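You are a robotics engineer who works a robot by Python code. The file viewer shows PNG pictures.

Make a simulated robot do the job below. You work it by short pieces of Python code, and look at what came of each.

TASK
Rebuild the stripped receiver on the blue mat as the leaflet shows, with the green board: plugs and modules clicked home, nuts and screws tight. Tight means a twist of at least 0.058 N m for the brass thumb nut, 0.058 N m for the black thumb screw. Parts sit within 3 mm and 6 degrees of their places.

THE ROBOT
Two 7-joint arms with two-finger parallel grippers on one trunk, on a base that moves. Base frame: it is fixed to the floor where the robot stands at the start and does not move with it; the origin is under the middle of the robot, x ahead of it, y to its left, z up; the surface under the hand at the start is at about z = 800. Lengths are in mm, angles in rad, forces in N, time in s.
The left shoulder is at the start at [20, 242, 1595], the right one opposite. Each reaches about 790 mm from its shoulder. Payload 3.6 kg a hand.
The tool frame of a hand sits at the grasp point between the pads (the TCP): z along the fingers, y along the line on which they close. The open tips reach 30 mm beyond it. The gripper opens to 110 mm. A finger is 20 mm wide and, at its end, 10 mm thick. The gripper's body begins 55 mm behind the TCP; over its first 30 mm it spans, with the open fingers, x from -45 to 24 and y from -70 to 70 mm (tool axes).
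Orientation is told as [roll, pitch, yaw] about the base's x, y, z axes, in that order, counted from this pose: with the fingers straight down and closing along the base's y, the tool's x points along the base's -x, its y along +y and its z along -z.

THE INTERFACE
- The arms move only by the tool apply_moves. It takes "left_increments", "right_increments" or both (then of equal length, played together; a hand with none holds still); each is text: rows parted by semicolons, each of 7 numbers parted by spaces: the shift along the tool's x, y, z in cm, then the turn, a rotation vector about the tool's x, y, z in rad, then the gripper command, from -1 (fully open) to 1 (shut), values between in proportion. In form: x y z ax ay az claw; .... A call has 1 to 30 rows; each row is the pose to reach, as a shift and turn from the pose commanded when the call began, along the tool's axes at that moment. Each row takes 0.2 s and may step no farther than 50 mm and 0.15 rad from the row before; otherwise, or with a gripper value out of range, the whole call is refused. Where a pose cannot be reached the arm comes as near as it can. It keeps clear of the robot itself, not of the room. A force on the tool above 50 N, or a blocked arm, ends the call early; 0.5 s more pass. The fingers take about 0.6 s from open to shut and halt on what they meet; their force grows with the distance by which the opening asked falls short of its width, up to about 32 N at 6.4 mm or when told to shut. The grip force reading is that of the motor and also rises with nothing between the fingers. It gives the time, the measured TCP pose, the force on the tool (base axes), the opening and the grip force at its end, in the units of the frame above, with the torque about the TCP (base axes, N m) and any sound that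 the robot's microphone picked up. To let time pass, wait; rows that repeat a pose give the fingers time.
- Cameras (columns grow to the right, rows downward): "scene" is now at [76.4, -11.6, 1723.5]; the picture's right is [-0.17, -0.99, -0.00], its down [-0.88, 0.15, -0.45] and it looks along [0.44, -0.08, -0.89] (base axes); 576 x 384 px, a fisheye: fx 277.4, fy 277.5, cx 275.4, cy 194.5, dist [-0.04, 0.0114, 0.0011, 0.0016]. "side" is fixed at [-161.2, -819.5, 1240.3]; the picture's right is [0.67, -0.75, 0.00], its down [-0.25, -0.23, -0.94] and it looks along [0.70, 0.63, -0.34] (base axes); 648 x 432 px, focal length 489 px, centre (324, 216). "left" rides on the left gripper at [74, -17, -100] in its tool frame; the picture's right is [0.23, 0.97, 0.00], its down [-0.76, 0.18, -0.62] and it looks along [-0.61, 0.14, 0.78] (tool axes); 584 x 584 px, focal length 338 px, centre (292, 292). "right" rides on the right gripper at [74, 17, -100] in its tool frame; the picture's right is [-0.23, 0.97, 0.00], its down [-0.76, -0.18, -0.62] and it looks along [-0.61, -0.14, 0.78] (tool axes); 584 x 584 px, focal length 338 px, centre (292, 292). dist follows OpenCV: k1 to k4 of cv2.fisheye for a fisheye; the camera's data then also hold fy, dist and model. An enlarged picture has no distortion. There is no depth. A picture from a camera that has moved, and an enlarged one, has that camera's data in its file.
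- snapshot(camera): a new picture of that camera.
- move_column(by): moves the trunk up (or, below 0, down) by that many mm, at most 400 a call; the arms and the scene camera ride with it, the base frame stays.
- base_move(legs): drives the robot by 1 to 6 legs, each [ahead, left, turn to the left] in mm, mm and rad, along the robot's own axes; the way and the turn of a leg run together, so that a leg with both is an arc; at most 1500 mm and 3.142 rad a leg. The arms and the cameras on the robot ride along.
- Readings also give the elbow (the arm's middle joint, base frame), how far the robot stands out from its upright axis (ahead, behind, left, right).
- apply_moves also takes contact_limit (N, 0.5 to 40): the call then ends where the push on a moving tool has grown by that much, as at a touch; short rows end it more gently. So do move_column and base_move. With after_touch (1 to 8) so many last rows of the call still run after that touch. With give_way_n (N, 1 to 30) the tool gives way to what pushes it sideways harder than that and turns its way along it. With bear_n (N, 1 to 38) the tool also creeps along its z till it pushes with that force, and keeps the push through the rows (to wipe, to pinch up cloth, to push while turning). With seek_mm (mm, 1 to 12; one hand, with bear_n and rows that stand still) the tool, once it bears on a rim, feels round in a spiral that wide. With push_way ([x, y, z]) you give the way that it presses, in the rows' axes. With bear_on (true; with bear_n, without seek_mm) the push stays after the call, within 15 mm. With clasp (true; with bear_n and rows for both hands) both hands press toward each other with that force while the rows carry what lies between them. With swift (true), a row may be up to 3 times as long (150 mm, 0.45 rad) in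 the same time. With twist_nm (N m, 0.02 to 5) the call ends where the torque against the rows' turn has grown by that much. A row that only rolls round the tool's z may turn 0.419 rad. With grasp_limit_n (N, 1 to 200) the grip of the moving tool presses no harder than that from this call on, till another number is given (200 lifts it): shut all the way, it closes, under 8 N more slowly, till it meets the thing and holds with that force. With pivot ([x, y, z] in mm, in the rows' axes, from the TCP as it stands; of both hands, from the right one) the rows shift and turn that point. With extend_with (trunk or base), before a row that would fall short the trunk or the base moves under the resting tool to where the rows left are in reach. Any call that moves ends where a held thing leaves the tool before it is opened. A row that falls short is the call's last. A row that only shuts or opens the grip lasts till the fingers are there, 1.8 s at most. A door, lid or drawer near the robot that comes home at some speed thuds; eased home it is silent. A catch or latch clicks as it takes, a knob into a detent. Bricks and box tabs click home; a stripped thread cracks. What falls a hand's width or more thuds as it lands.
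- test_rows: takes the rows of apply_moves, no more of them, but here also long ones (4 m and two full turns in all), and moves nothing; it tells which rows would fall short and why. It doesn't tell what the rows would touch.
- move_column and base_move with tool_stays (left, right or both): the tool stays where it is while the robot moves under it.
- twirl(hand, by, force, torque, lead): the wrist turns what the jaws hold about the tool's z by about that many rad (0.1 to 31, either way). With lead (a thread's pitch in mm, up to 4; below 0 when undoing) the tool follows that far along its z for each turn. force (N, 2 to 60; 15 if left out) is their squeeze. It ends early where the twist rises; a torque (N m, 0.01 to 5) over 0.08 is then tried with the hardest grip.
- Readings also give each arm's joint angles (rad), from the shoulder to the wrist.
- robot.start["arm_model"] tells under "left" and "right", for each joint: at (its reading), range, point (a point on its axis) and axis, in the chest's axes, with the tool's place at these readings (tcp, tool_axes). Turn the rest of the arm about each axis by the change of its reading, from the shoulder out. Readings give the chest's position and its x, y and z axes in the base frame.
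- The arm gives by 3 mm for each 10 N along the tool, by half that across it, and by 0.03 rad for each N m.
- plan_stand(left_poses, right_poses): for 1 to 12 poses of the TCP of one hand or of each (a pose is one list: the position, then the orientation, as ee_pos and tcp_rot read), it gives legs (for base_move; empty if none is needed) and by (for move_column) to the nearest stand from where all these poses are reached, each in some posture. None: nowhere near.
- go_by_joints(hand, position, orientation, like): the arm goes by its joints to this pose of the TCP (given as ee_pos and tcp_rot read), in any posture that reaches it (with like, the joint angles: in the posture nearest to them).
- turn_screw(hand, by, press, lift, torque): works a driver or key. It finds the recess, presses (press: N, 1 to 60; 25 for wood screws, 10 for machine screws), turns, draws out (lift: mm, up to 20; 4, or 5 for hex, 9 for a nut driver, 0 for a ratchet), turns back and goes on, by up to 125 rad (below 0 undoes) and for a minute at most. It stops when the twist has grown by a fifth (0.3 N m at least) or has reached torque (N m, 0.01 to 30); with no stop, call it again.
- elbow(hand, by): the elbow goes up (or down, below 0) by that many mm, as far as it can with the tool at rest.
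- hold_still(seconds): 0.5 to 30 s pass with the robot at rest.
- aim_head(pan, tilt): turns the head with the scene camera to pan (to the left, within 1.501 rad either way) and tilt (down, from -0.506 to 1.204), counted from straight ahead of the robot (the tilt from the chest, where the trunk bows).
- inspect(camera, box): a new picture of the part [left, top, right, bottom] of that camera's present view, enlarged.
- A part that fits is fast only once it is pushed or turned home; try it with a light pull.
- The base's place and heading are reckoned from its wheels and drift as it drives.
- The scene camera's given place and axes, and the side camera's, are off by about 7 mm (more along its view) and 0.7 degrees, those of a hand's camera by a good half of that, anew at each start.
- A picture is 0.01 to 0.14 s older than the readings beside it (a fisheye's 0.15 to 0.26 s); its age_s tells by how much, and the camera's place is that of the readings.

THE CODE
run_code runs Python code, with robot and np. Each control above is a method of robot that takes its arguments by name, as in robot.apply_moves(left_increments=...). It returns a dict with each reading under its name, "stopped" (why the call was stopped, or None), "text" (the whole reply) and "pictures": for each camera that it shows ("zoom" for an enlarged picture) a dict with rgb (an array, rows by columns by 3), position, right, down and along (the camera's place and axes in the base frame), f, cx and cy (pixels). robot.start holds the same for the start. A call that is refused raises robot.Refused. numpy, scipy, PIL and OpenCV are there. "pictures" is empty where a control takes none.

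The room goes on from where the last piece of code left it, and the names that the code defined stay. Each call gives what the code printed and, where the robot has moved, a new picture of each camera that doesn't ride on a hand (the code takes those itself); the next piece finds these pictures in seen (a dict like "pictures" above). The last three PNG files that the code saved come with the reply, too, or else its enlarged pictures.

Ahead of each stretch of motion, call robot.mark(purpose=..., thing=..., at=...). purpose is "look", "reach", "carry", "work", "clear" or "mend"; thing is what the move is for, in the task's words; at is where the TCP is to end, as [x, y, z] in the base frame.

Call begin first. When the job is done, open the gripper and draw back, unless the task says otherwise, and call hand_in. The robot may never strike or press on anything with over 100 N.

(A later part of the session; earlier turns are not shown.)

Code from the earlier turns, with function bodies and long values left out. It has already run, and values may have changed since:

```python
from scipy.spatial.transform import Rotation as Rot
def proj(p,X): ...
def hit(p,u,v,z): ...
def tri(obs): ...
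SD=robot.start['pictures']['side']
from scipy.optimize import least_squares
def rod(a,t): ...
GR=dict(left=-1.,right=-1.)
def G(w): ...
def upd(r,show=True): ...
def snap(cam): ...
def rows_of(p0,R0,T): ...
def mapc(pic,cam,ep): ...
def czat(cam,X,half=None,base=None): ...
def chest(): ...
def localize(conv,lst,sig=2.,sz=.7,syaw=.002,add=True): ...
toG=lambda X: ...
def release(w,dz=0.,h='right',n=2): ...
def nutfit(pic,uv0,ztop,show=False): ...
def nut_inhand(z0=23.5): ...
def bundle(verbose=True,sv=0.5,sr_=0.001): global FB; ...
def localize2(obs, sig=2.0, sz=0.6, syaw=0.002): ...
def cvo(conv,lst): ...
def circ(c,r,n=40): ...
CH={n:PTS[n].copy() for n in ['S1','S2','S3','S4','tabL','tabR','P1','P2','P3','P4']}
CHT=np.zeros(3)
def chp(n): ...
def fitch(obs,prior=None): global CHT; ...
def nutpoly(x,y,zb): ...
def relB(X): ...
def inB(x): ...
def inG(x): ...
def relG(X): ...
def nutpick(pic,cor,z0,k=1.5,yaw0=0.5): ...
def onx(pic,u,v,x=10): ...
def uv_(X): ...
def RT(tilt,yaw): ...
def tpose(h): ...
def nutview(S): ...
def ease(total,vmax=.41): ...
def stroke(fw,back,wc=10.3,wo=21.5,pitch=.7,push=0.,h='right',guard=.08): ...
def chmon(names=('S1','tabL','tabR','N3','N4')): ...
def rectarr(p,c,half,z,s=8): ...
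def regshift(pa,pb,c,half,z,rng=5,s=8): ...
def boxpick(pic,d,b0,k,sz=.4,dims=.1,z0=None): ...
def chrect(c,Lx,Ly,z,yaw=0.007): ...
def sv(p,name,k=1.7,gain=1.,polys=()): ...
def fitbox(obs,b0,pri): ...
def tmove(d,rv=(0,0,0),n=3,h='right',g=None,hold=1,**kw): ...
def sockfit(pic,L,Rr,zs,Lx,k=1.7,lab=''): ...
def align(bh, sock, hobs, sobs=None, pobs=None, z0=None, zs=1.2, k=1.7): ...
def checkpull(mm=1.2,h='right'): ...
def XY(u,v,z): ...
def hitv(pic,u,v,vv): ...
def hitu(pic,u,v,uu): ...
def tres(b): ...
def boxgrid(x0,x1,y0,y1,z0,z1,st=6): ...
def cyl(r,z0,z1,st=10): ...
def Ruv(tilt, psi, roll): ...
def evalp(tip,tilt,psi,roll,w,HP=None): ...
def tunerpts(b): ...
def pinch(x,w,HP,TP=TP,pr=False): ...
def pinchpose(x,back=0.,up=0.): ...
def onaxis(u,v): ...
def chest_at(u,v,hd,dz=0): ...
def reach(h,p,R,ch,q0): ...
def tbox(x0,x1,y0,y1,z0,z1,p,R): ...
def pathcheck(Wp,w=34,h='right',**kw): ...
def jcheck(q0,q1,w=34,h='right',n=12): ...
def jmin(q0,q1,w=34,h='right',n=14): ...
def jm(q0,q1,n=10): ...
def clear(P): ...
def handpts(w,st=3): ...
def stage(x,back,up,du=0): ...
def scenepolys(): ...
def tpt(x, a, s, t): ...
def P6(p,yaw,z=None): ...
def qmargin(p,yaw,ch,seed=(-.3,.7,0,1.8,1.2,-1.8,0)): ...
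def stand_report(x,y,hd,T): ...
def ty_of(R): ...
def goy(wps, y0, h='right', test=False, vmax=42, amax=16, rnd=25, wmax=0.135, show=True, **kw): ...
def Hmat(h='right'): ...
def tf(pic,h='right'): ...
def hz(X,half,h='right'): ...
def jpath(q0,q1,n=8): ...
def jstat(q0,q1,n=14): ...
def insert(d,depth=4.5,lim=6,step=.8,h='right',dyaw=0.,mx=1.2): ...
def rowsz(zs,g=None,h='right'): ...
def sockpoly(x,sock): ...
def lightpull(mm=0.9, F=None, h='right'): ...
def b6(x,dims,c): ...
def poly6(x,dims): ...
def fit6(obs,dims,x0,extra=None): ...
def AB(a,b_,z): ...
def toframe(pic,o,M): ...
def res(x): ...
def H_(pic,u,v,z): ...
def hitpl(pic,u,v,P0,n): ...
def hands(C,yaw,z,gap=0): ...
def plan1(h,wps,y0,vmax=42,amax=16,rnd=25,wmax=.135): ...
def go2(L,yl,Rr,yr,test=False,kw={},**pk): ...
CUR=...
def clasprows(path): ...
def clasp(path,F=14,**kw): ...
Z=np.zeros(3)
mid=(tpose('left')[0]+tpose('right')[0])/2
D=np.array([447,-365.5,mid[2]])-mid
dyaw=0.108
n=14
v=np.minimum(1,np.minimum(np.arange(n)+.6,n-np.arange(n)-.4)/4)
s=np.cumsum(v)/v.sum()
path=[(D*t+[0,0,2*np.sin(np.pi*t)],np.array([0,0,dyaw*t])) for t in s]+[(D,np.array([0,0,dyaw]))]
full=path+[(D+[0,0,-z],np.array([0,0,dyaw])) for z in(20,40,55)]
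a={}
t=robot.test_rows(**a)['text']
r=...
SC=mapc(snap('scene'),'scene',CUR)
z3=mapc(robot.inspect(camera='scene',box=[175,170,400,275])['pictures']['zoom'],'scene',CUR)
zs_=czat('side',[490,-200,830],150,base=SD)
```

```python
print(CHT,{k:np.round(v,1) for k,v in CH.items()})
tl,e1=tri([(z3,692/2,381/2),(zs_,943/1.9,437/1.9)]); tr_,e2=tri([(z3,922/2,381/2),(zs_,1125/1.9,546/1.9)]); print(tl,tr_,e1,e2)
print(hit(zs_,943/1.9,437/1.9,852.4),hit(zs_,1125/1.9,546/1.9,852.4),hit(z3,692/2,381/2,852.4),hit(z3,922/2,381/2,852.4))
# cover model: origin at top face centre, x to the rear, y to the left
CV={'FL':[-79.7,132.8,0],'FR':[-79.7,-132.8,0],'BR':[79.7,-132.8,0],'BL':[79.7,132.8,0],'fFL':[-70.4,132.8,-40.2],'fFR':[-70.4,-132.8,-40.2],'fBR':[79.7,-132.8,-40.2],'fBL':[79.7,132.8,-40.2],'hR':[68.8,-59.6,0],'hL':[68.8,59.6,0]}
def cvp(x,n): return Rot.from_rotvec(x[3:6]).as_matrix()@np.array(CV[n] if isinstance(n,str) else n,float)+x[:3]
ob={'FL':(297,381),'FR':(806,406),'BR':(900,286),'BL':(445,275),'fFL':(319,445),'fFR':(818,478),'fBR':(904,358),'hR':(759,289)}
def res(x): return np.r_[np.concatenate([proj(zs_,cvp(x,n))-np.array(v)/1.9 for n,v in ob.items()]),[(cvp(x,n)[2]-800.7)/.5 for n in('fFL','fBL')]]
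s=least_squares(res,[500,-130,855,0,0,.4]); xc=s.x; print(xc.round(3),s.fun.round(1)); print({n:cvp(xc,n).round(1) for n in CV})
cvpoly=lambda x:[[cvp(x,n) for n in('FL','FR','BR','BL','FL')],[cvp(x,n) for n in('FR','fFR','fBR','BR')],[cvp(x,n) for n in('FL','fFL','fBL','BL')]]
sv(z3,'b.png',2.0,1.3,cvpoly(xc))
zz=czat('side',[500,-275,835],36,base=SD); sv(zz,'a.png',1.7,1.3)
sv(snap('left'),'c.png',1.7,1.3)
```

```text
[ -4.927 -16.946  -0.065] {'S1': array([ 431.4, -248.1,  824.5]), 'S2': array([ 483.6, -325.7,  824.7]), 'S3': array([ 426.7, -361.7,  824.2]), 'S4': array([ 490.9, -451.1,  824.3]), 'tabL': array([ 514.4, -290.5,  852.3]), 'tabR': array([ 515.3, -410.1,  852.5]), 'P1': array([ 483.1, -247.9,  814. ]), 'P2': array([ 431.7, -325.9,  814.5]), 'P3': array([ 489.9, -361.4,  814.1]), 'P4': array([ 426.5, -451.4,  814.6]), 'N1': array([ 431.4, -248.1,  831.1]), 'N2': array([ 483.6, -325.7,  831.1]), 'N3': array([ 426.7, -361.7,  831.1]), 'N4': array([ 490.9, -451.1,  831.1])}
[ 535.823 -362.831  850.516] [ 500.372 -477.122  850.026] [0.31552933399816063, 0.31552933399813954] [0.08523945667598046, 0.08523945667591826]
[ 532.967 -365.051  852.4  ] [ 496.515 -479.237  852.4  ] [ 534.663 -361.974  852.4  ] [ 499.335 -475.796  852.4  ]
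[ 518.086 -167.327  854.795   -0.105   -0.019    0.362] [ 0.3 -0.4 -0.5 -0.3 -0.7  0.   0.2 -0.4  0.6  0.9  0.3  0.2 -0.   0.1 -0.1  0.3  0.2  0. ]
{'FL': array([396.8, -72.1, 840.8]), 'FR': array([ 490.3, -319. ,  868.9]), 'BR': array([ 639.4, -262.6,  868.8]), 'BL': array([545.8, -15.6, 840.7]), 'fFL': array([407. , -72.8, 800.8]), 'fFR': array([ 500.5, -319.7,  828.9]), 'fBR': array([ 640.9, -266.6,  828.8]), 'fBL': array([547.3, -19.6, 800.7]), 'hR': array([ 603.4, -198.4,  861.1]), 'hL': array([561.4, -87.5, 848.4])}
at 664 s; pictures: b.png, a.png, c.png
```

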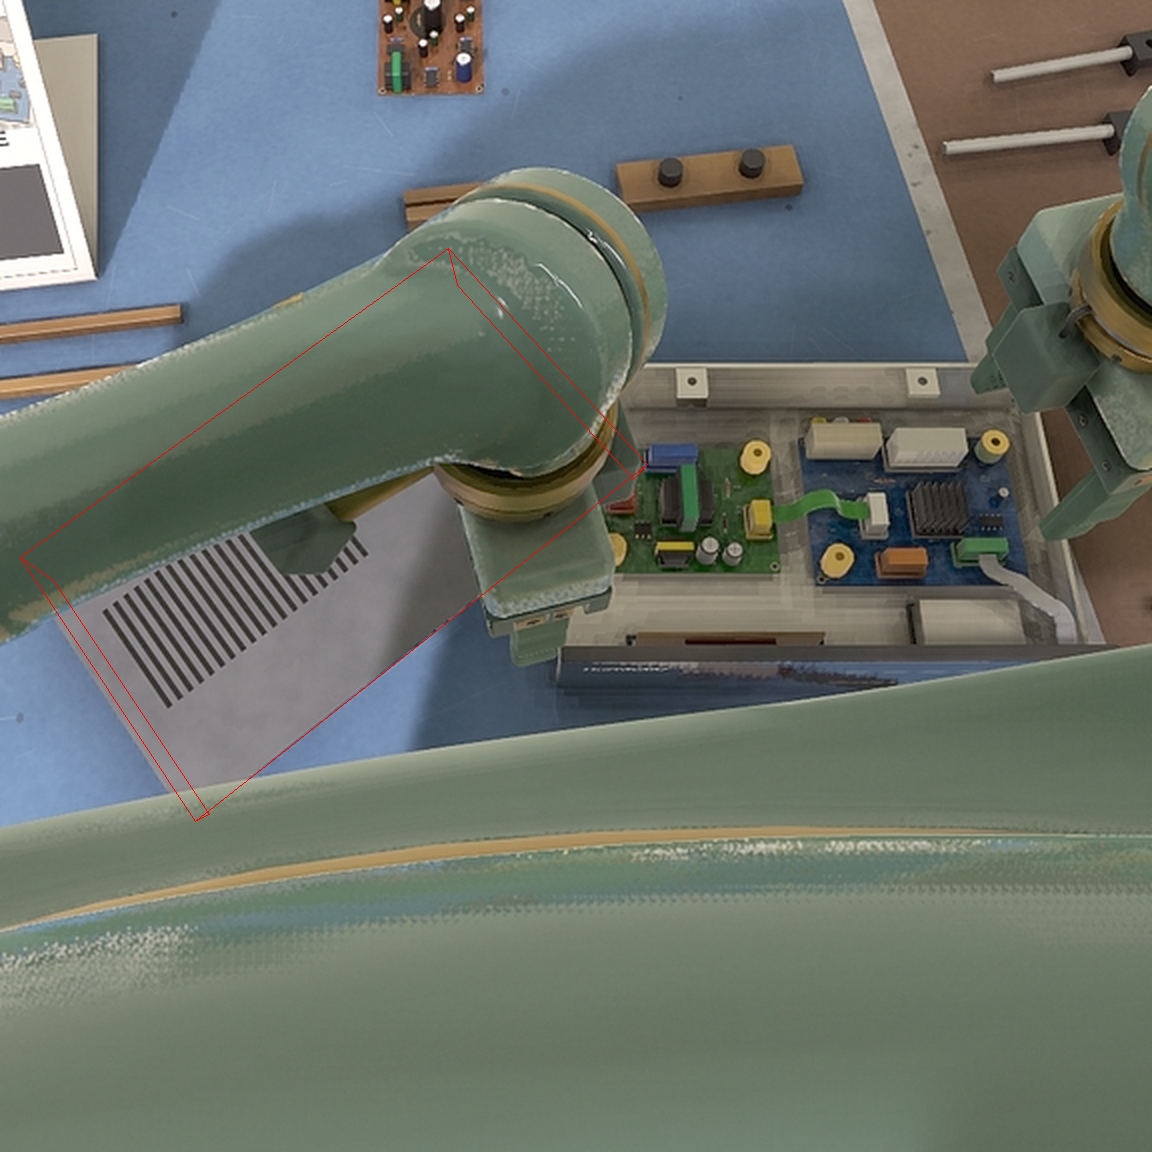

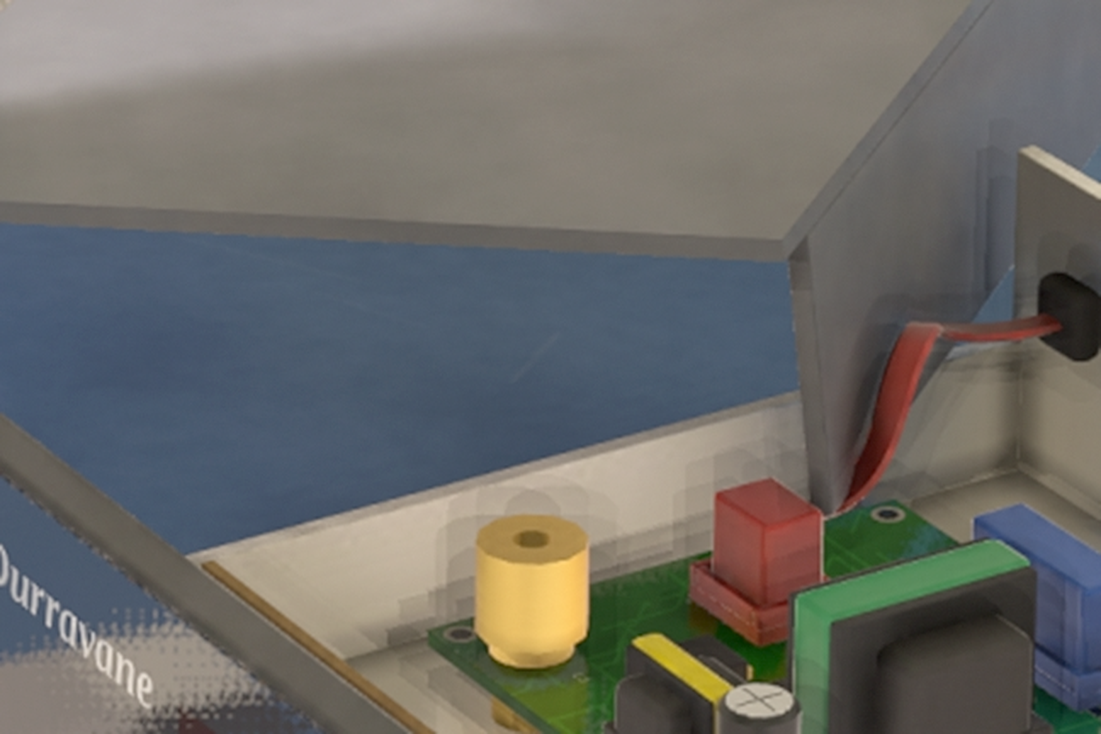

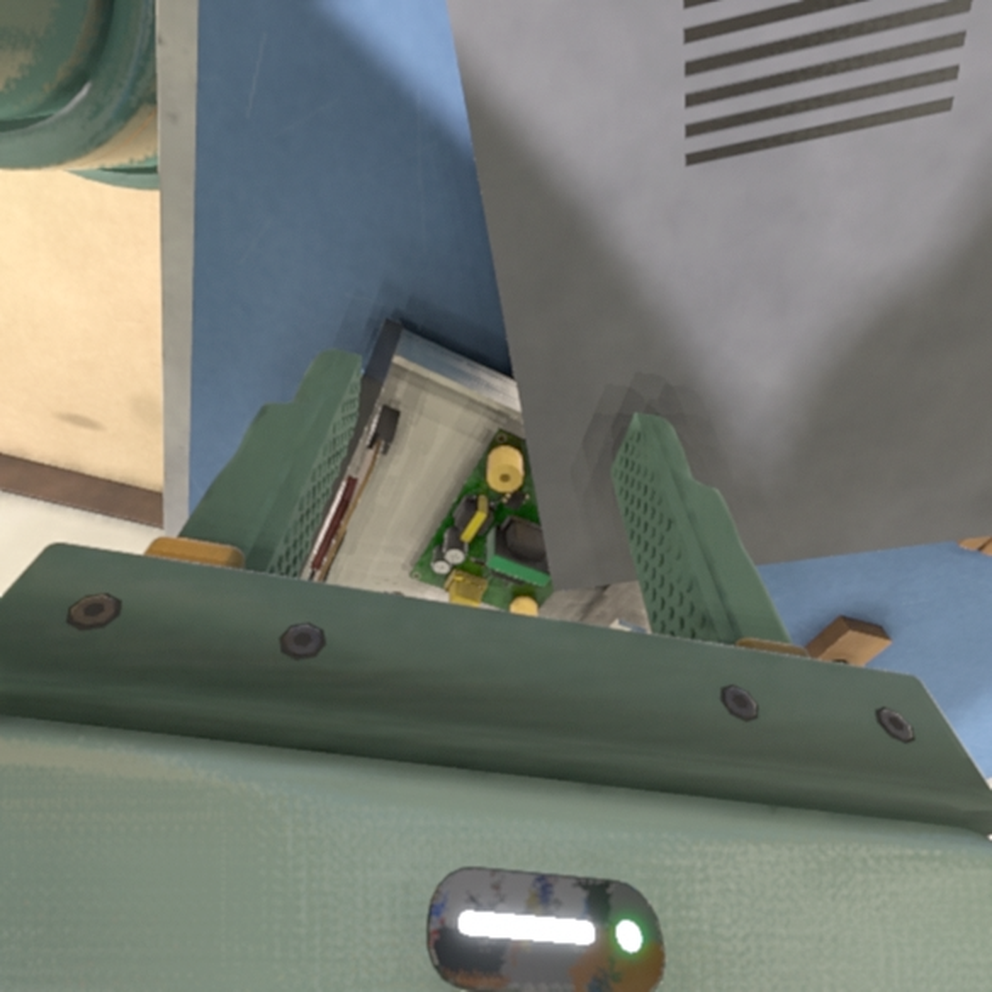

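```python
CVP=CV.pop('s1',None)
Rcv=Rot.from_rotvec(xc[3:6]).as_matrix(); cy_=np.arctan2(Rcv[1,0],Rcv[0,0]); roll=np.arcsin(Rcv[2,1]); print(cy_,roll)
oe=np.array([0.8,2.5,0])     # odometry offset seen at the first clasp
hl=cvp(xc,[1,132.8+10+12,9+34])+oe; hr=cvp(xc,[1,-132.8-10-9,9+34])+oe; print(hl,hr)
pL,_=tpose('left'); pR,_=tpose('right')
L=[(pL+[2,60,10],0.02,-1.52,None),(hl+[0,-25,16],0.1,cy_-np.pi/2,None),(hl,-roll+.015,cy_-np.pi/2,None)]
Rr=[((pR+hr)/2+[0,0,10],-0.04,1.72,None),(hr,roll+.015,cy_+np.pi/2,None)]
if go2(L,-1.624,Rr,1.512,test=True,rnd=25,vmax=34,amax=12):
    robot.mark(purpose='mend',thing='cover',at=list(hr))
    r=go2(L,-1.624,Rr,1.512,rnd=25,vmax=34,amax=12)
    pr=hz([-15,0,-60],210,'right'); pl=hz([-15,0,-60],210,'left')
    sv(pr,'a.png',1.7,1.3); sv(pl,'b.png',1.7,1.3)
    zs_=czat('side',[540,-290,850],75,base=SD); sv(zs_,'c.png',1.7,1.3)
```

```text
0.3620238504741101 -0.10597142134962194
[463.708 -16.26  881.18 ] [ 571.706 -301.371  913.61 ]
10 rows: every row is in reach
t 666.3 stop=None
 l p[466.2, -14.0, 881.4] r[0.0, -0.12, -1.214] F[-0.4, 0.6, 0.3] T[-0.06, 0.0, -0.01] w70.0 g0.0 q[ 0.37  0.79 -1.04  2.2   1.21 -1.81  0.64]
 r p[569.8, -300.3, 913.7] r[0.0, 0.09, 1.936] F[-0.4, 0.0, 0.1] T[-0.01, -0.01, 0.0] w69.3 g0.1 q[ 0.73  0.32 -1.02  1.66  1.46 -2.26 -0.27]
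left joints allow a turn about the tool's z of: [3.84, -2.967] | right joints allow a turn about the tool's z of: [3.665, -2.618]
at 666 s; pictures: scene, side, a.png, b.png, c.png
```

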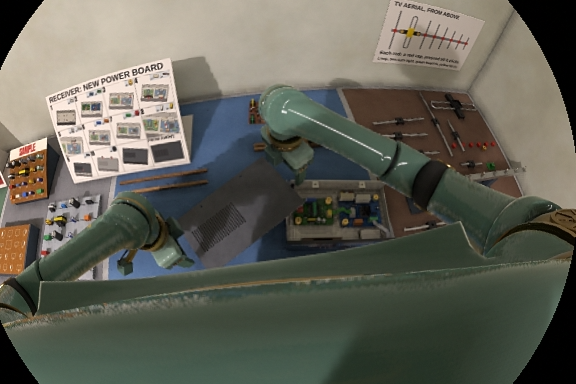

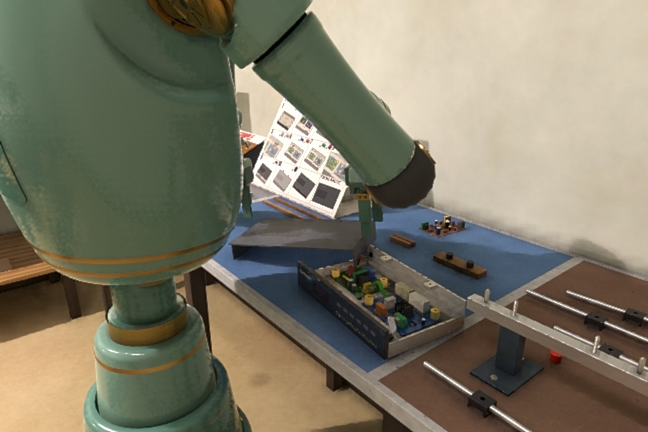

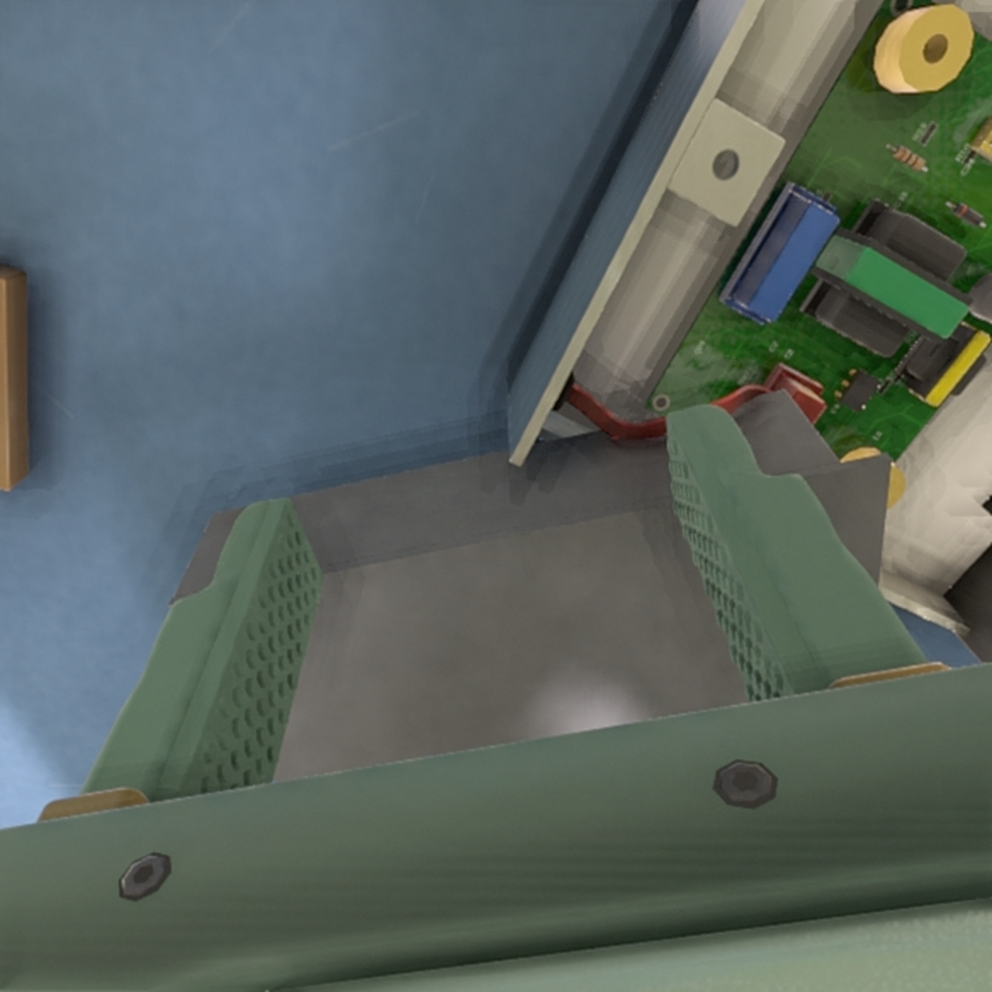

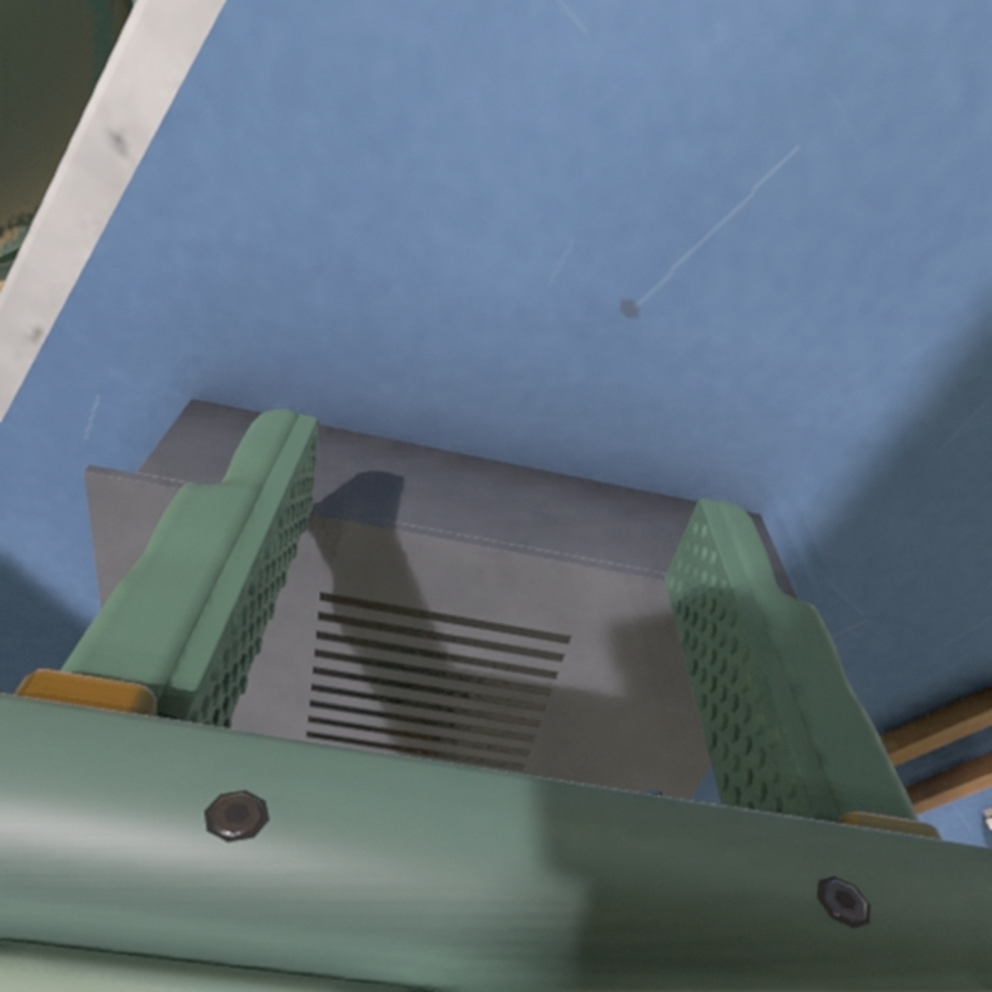

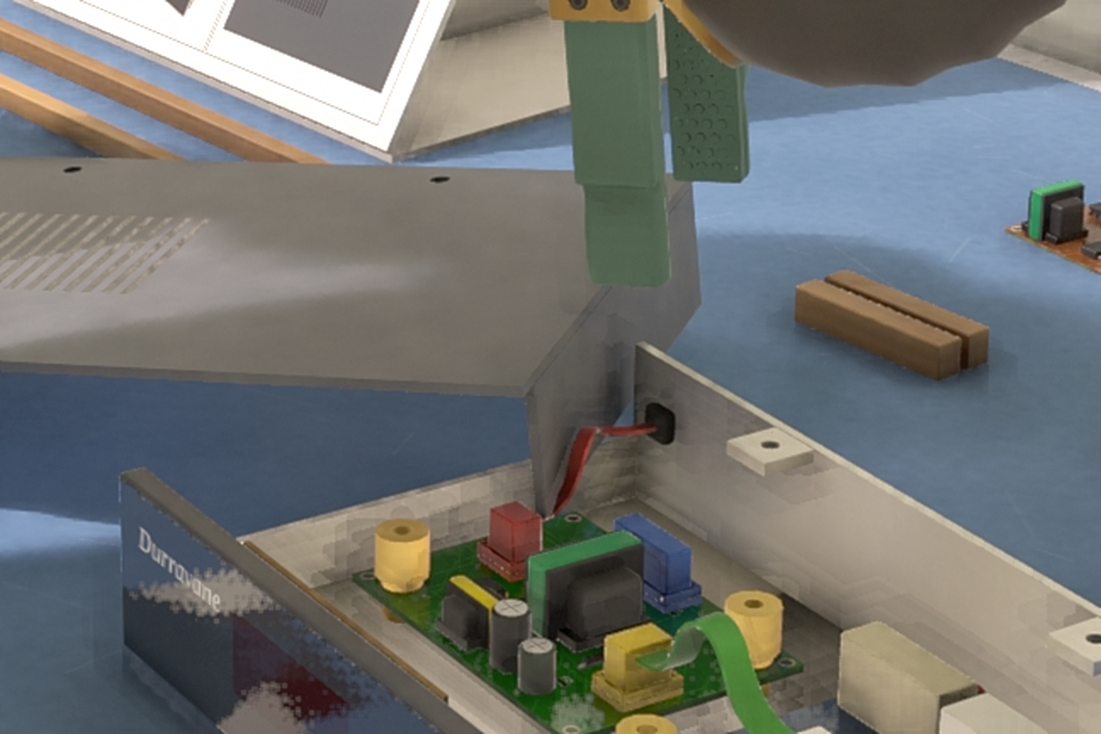

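```python
def fitcv(pic,ob,h,x0=None,k=1.7,sd=.01):
    # cover pose in the hand frame H
    R0=rod([0,0,1],np.pi/2 if h=='right' else -np.pi/2); sgn=-1 if h=='right' else 1
    P=lambda x,n:Rot.from_rotvec(x[3:6]).as_matrix()@R0@(np.array(CV[n] if isinstance(n,str) else n,float)-[0,sgn*132.8,0])+x[:3]
    def res(x): return np.r_[np.concatenate([proj(pic,P(x,n))-np.array(v)/k for n,v in ob.items()])/1.,x[3]/sd,(x[4]-0.015)/.01]
    s=least_squares(res,[-20,0,-43,0,0,0.] if x0 is None else x0); print(h,'edge middle',s.x.round(3),'res',s.fun.round(1)); return s.x,P
xr,Pr=fitcv(pr,{'FR':(888,456),'fFR':(786,388),'fBR':(210,515),'BR':(171,603)},'right')
xl,Pl=fitcv(pl,{'FL':(86,470),'fFL':(192,399),'fBL':(761,515)},'left')
sv(pr,'a.png',1.7,1.3,[[Pr(xr,n) for n in('FR','BR','fBR','fFR')]])
z3=mapc(robot.inspect(camera='scene',box=[283,178,395,252])['pictures']['zoom'],'scene',CUR); sv(z3,'b.png',2.0,1.3)
z4=mapc(robot.inspect(camera='scene',box=[292,225,340,247])['pictures']['zoom'],'scene',CUR); sv(z4,'c.png',1.7,1.3)
```

```text
right edge middle [-15.93   -1.514 -43.994   0.001   0.002   0.001] res [ 1.1 -0.6 -1.7  0.8  1.9 -0.2 -1.4  0.1  0.1 -1.3]
left edge middle [-19.131   5.487 -45.127   0.004   0.011   0.007] res [-0.3 -0.4  0.4  0.5 -0.  -0.   0.4 -0.4]
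at 666 s; pictures: a.png, b.png, c.png
```

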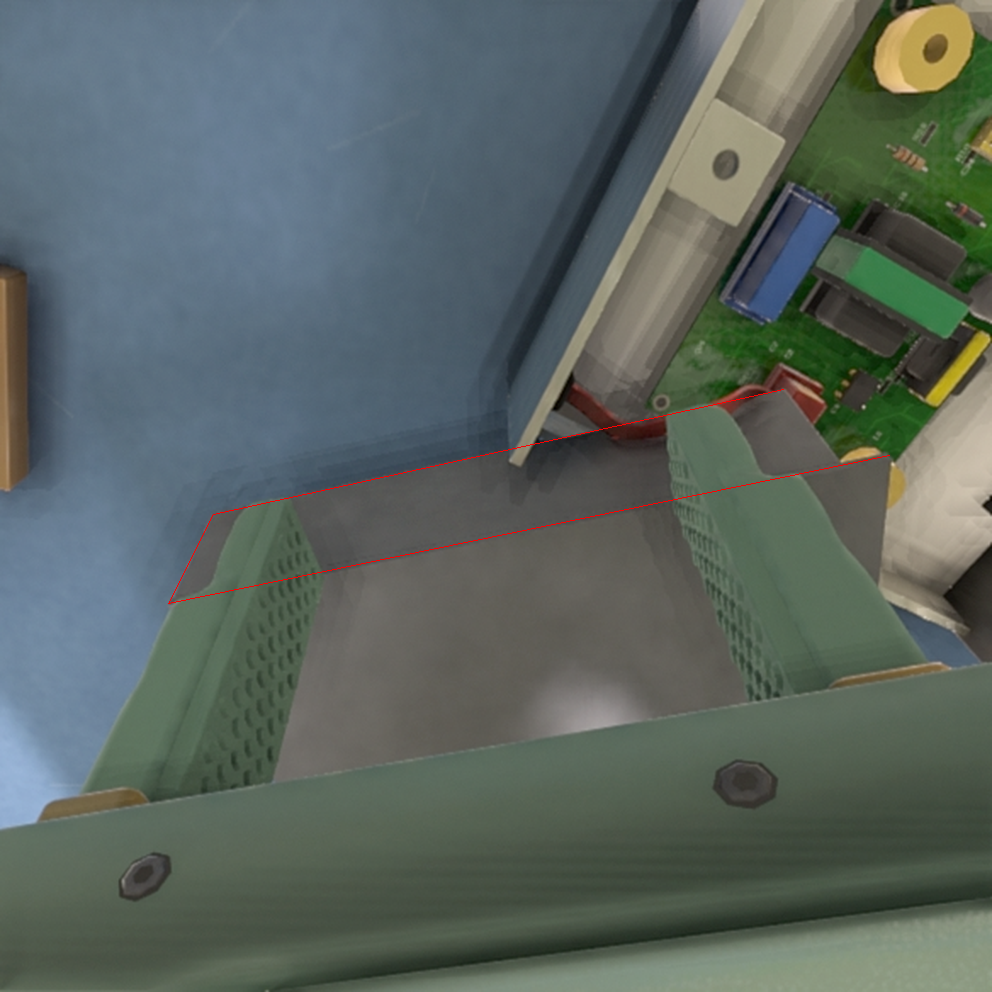

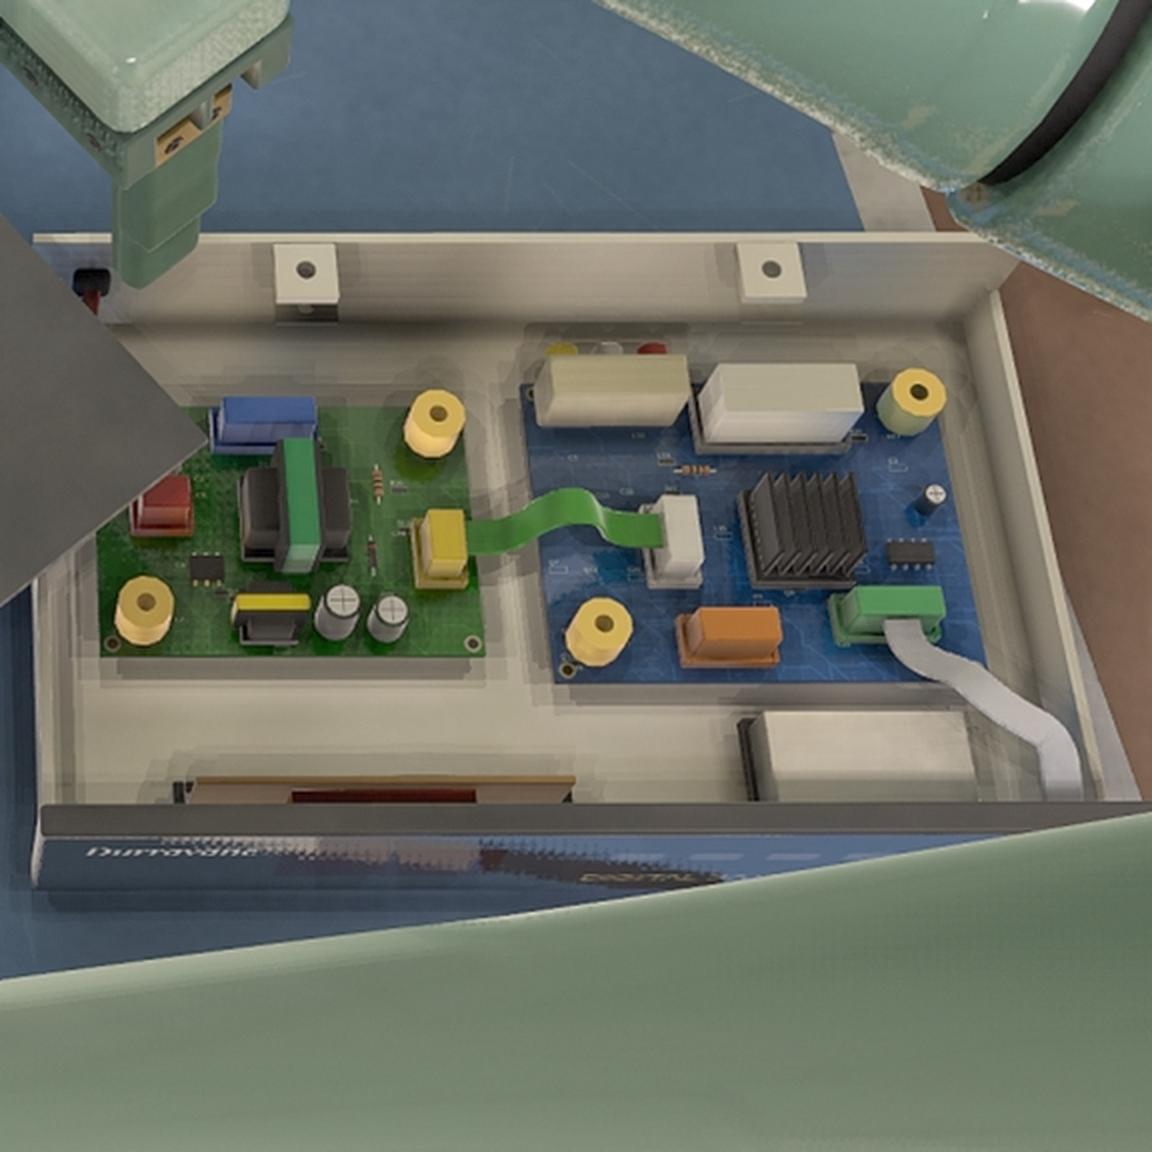

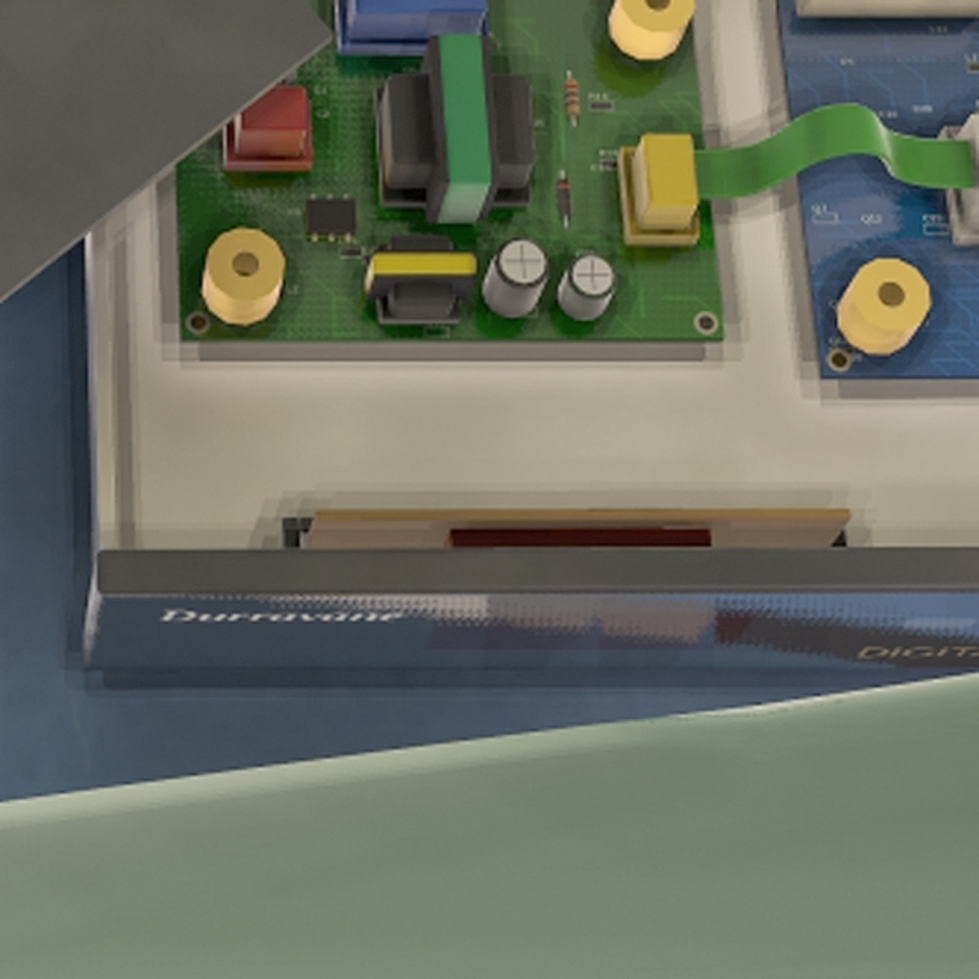

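```python
for n,a_,b_ in(('dispL',(314,514),(248,541)),('dispR',(849,512),(447,697)),('panel L rear',(100,550),(143,468))):
    X,e=tri([(z4,a_[0]/1.7,a_[1]/1.7),(zs_,b_[0]/1.7,b_[1]/1.7)]); print(n,X.round(1),np.round(e,1))
g=G(70); prof=((.1,.1),(.35,.33),(.65,.62),(.9,.87),(1,1),(1,1))
rr='; '.join('%.4f 0 %.4f 0 0 0 %.4f'%(-.44*a,3.55*z,g) for a,z in prof)
ll='; '.join('%.4f %.4f %.4f 0 0 %.4f %.4f'%(-.7*a,-.33*a,3.66*z,-.006*a,g) for a,z in prof)
robot.mark(purpose='mend',thing='cover',at=[570,-299,878])
r=robot.apply_moves(left_increments=ll,right_increments=rr,contact_limit=5); upd(r)
pr=hz([-15,0,-30],210,'right'); pl=hz([-15,0,-30],210,'left')
sv(pr,'a.png',1.7,1.3); sv(pl,'b.png',1.7,1.3)
```

```text
dispL [ 418.9 -290.2  843.5] [0.4 0.4]
dispR [ 392.1 -375.8  843.5] [0. 0.]
panel L rear [ 421.5 -252.8  850.6] [0. 0.]
t 668.2 stop=None
 l p[465.7, -26.6, 845.1] r[-0.001, -0.117, -1.207] F[0.7, 0.2, -0.7] T[0.01, -0.02, 0.01] w70.0 g0.1 q[ 0.34  0.72 -1.07  2.08  1.1  -1.73  0.58]
 r p[569.6, -299.9, 878.4] r[0.0, 0.09, 1.936] F[0.4, -0.4, 0.4] T[-0.02, 0.05, 0.02] w69.3 g0.2 q[ 0.67  0.3  -1.01  1.58  1.31 -2.12 -0.4 ]
left joints allow a turn about the tool's z of: [3.84, -3.142] | right joints allow a turn about the tool's z of: [3.491, -2.618]
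at 668 s; pictures: scene, side, a.png, b.png
```

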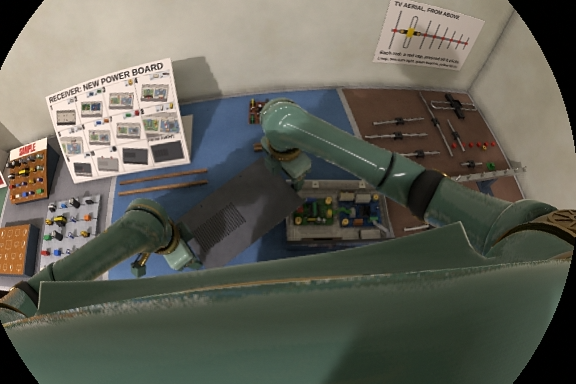

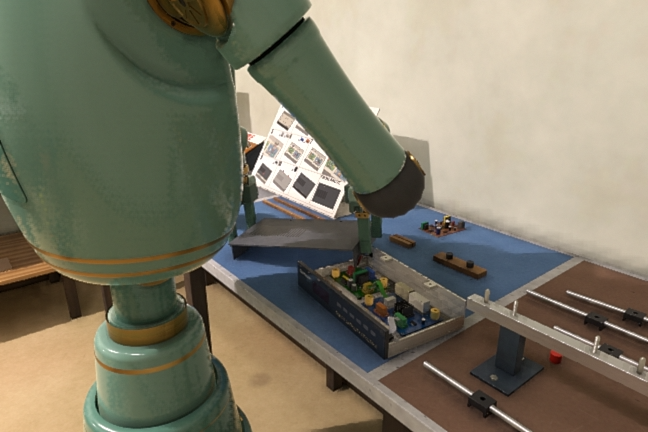

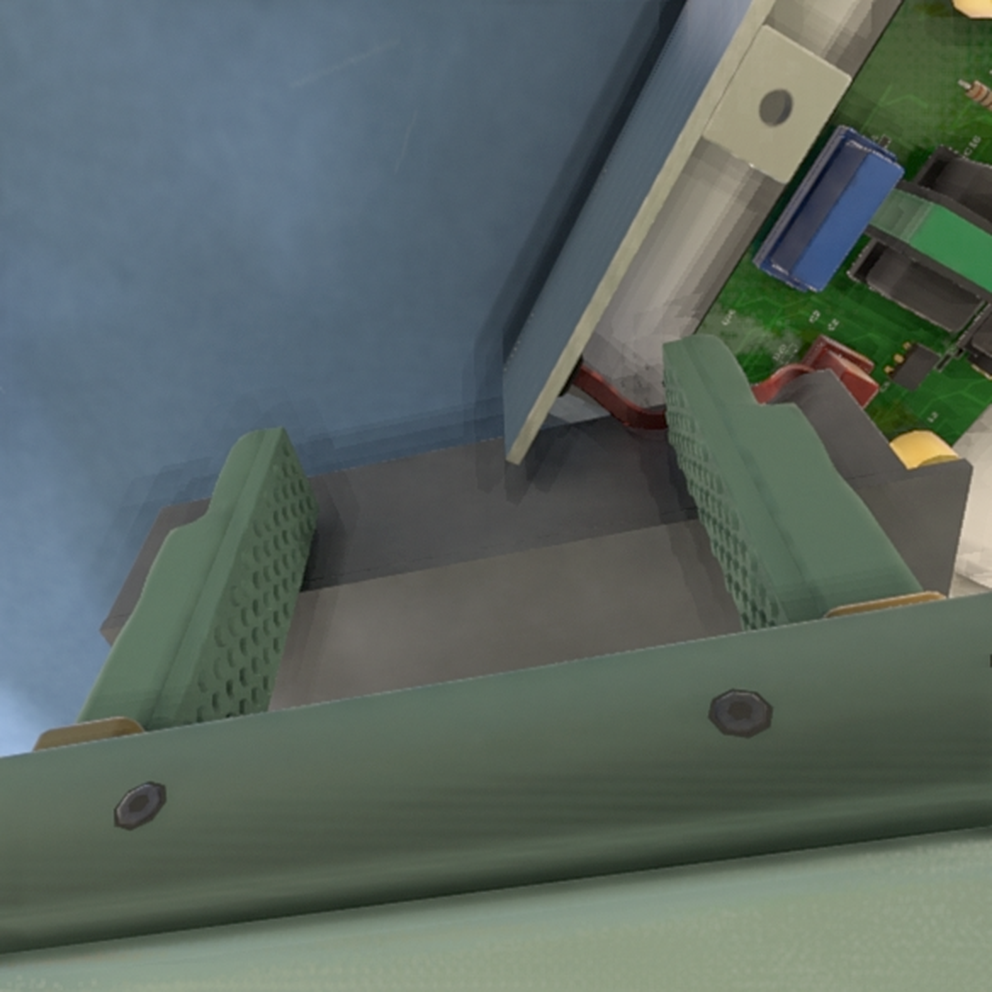

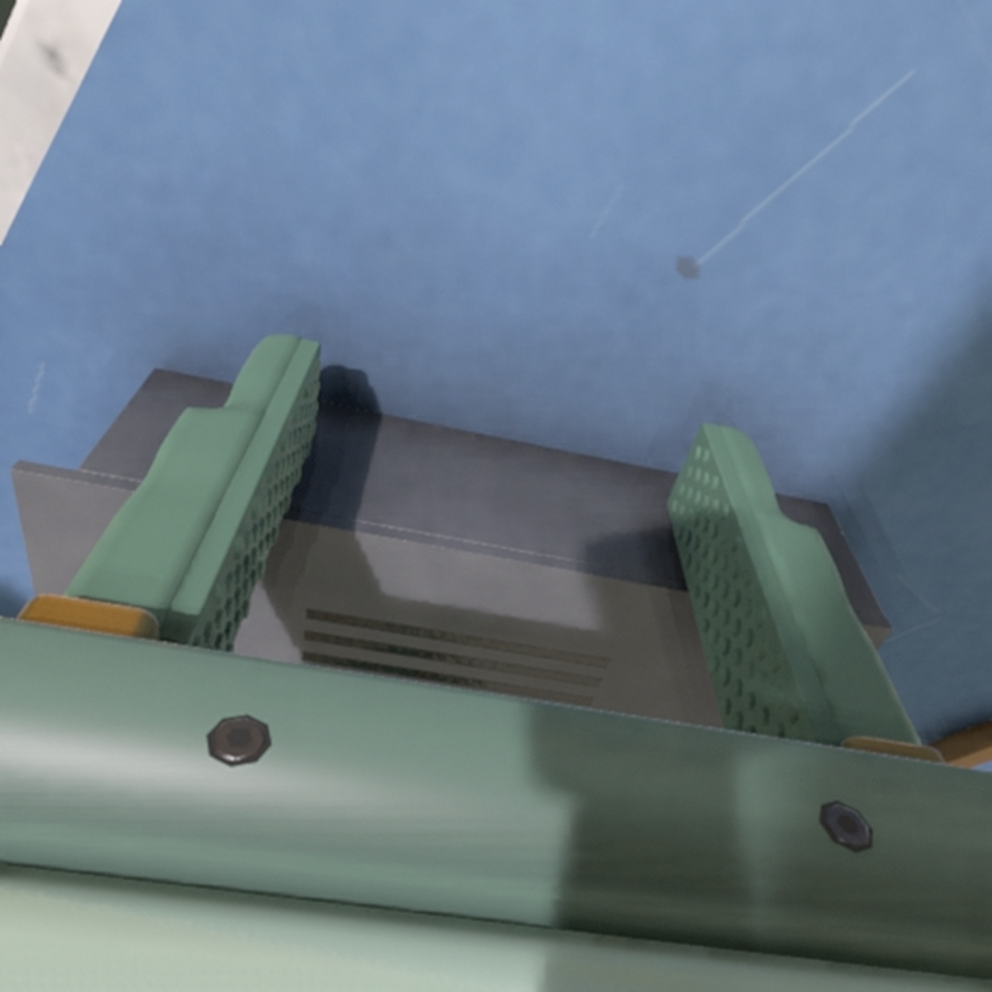

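```python
robot.mark(purpose='mend',thing='cover',at=[569,-297,878])
r=clasp([(Z,Z)]*4,F=14)
r=clasp([(Z,Z)]*5,F=28)
pr=hz([-15,0,-30],210,'right'); pl=hz([-15,0,-30],210,'left')
sv(pr,'a.png',1.7,1.3); sv(pl,'b.png',1.7,1.3)
```

```text
t 669.2 stop=None
 l p[466.7, -30.3, 846.6] r[0.0, -0.106, -1.208] F[-4.5, 14.8, -1.2] T[0.12, 0.1, -0.02] w70.0 g0.0 q[ 0.35  0.7  -1.08  2.07  1.12 -1.76  0.59]
 r p[569.4, -297.4, 879.0] r[0.001, 0.107, 1.933] F[4.8, -13.6, 2.3] T[-0.16, -0.06, 0.01] w69.3 g0.1 q[ 0.67  0.29 -1.02  1.58  1.3  -2.14 -0.38]
left joints allow a turn about the tool's z of: [3.84, -2.967] | right joints allow a turn about the tool's z of: [3.316, -2.618]
  mean F [-3.32, 10.09, -0.62] [2.75, -8.3, 1.38]
t 670.5 stop=None
 l p[467.0, -30.6, 846.6] r[-0.002, -0.095, -1.21] F[-12.2, 27.9, 1.1] T[0.25, -0.06, -0.14] w70.0 g0.1 q[ 0.36  0.7  -1.08  2.06  1.12 -1.77  0.6 ]
 r p[569.1, -297.7, 879.1] r[-0.001, 0.118, 1.932] F[9.6, -24.1, 3.3] T[-0.26, -0.06, -0.05] w69.3 g0.0 q[ 0.67  0.29 -1.03  1.58  1.3  -2.15 -0.37]
left joints allow a turn about the tool's z of: [3.84, -2.967] | right joints allow a turn about the tool's z of: [3.316, -2.618]
  mean F [-9.95, 25.66, 0.96] [7.97, -23.5, 3.62]
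at 671 s; pictures: scene, side, a.png, b.png
```

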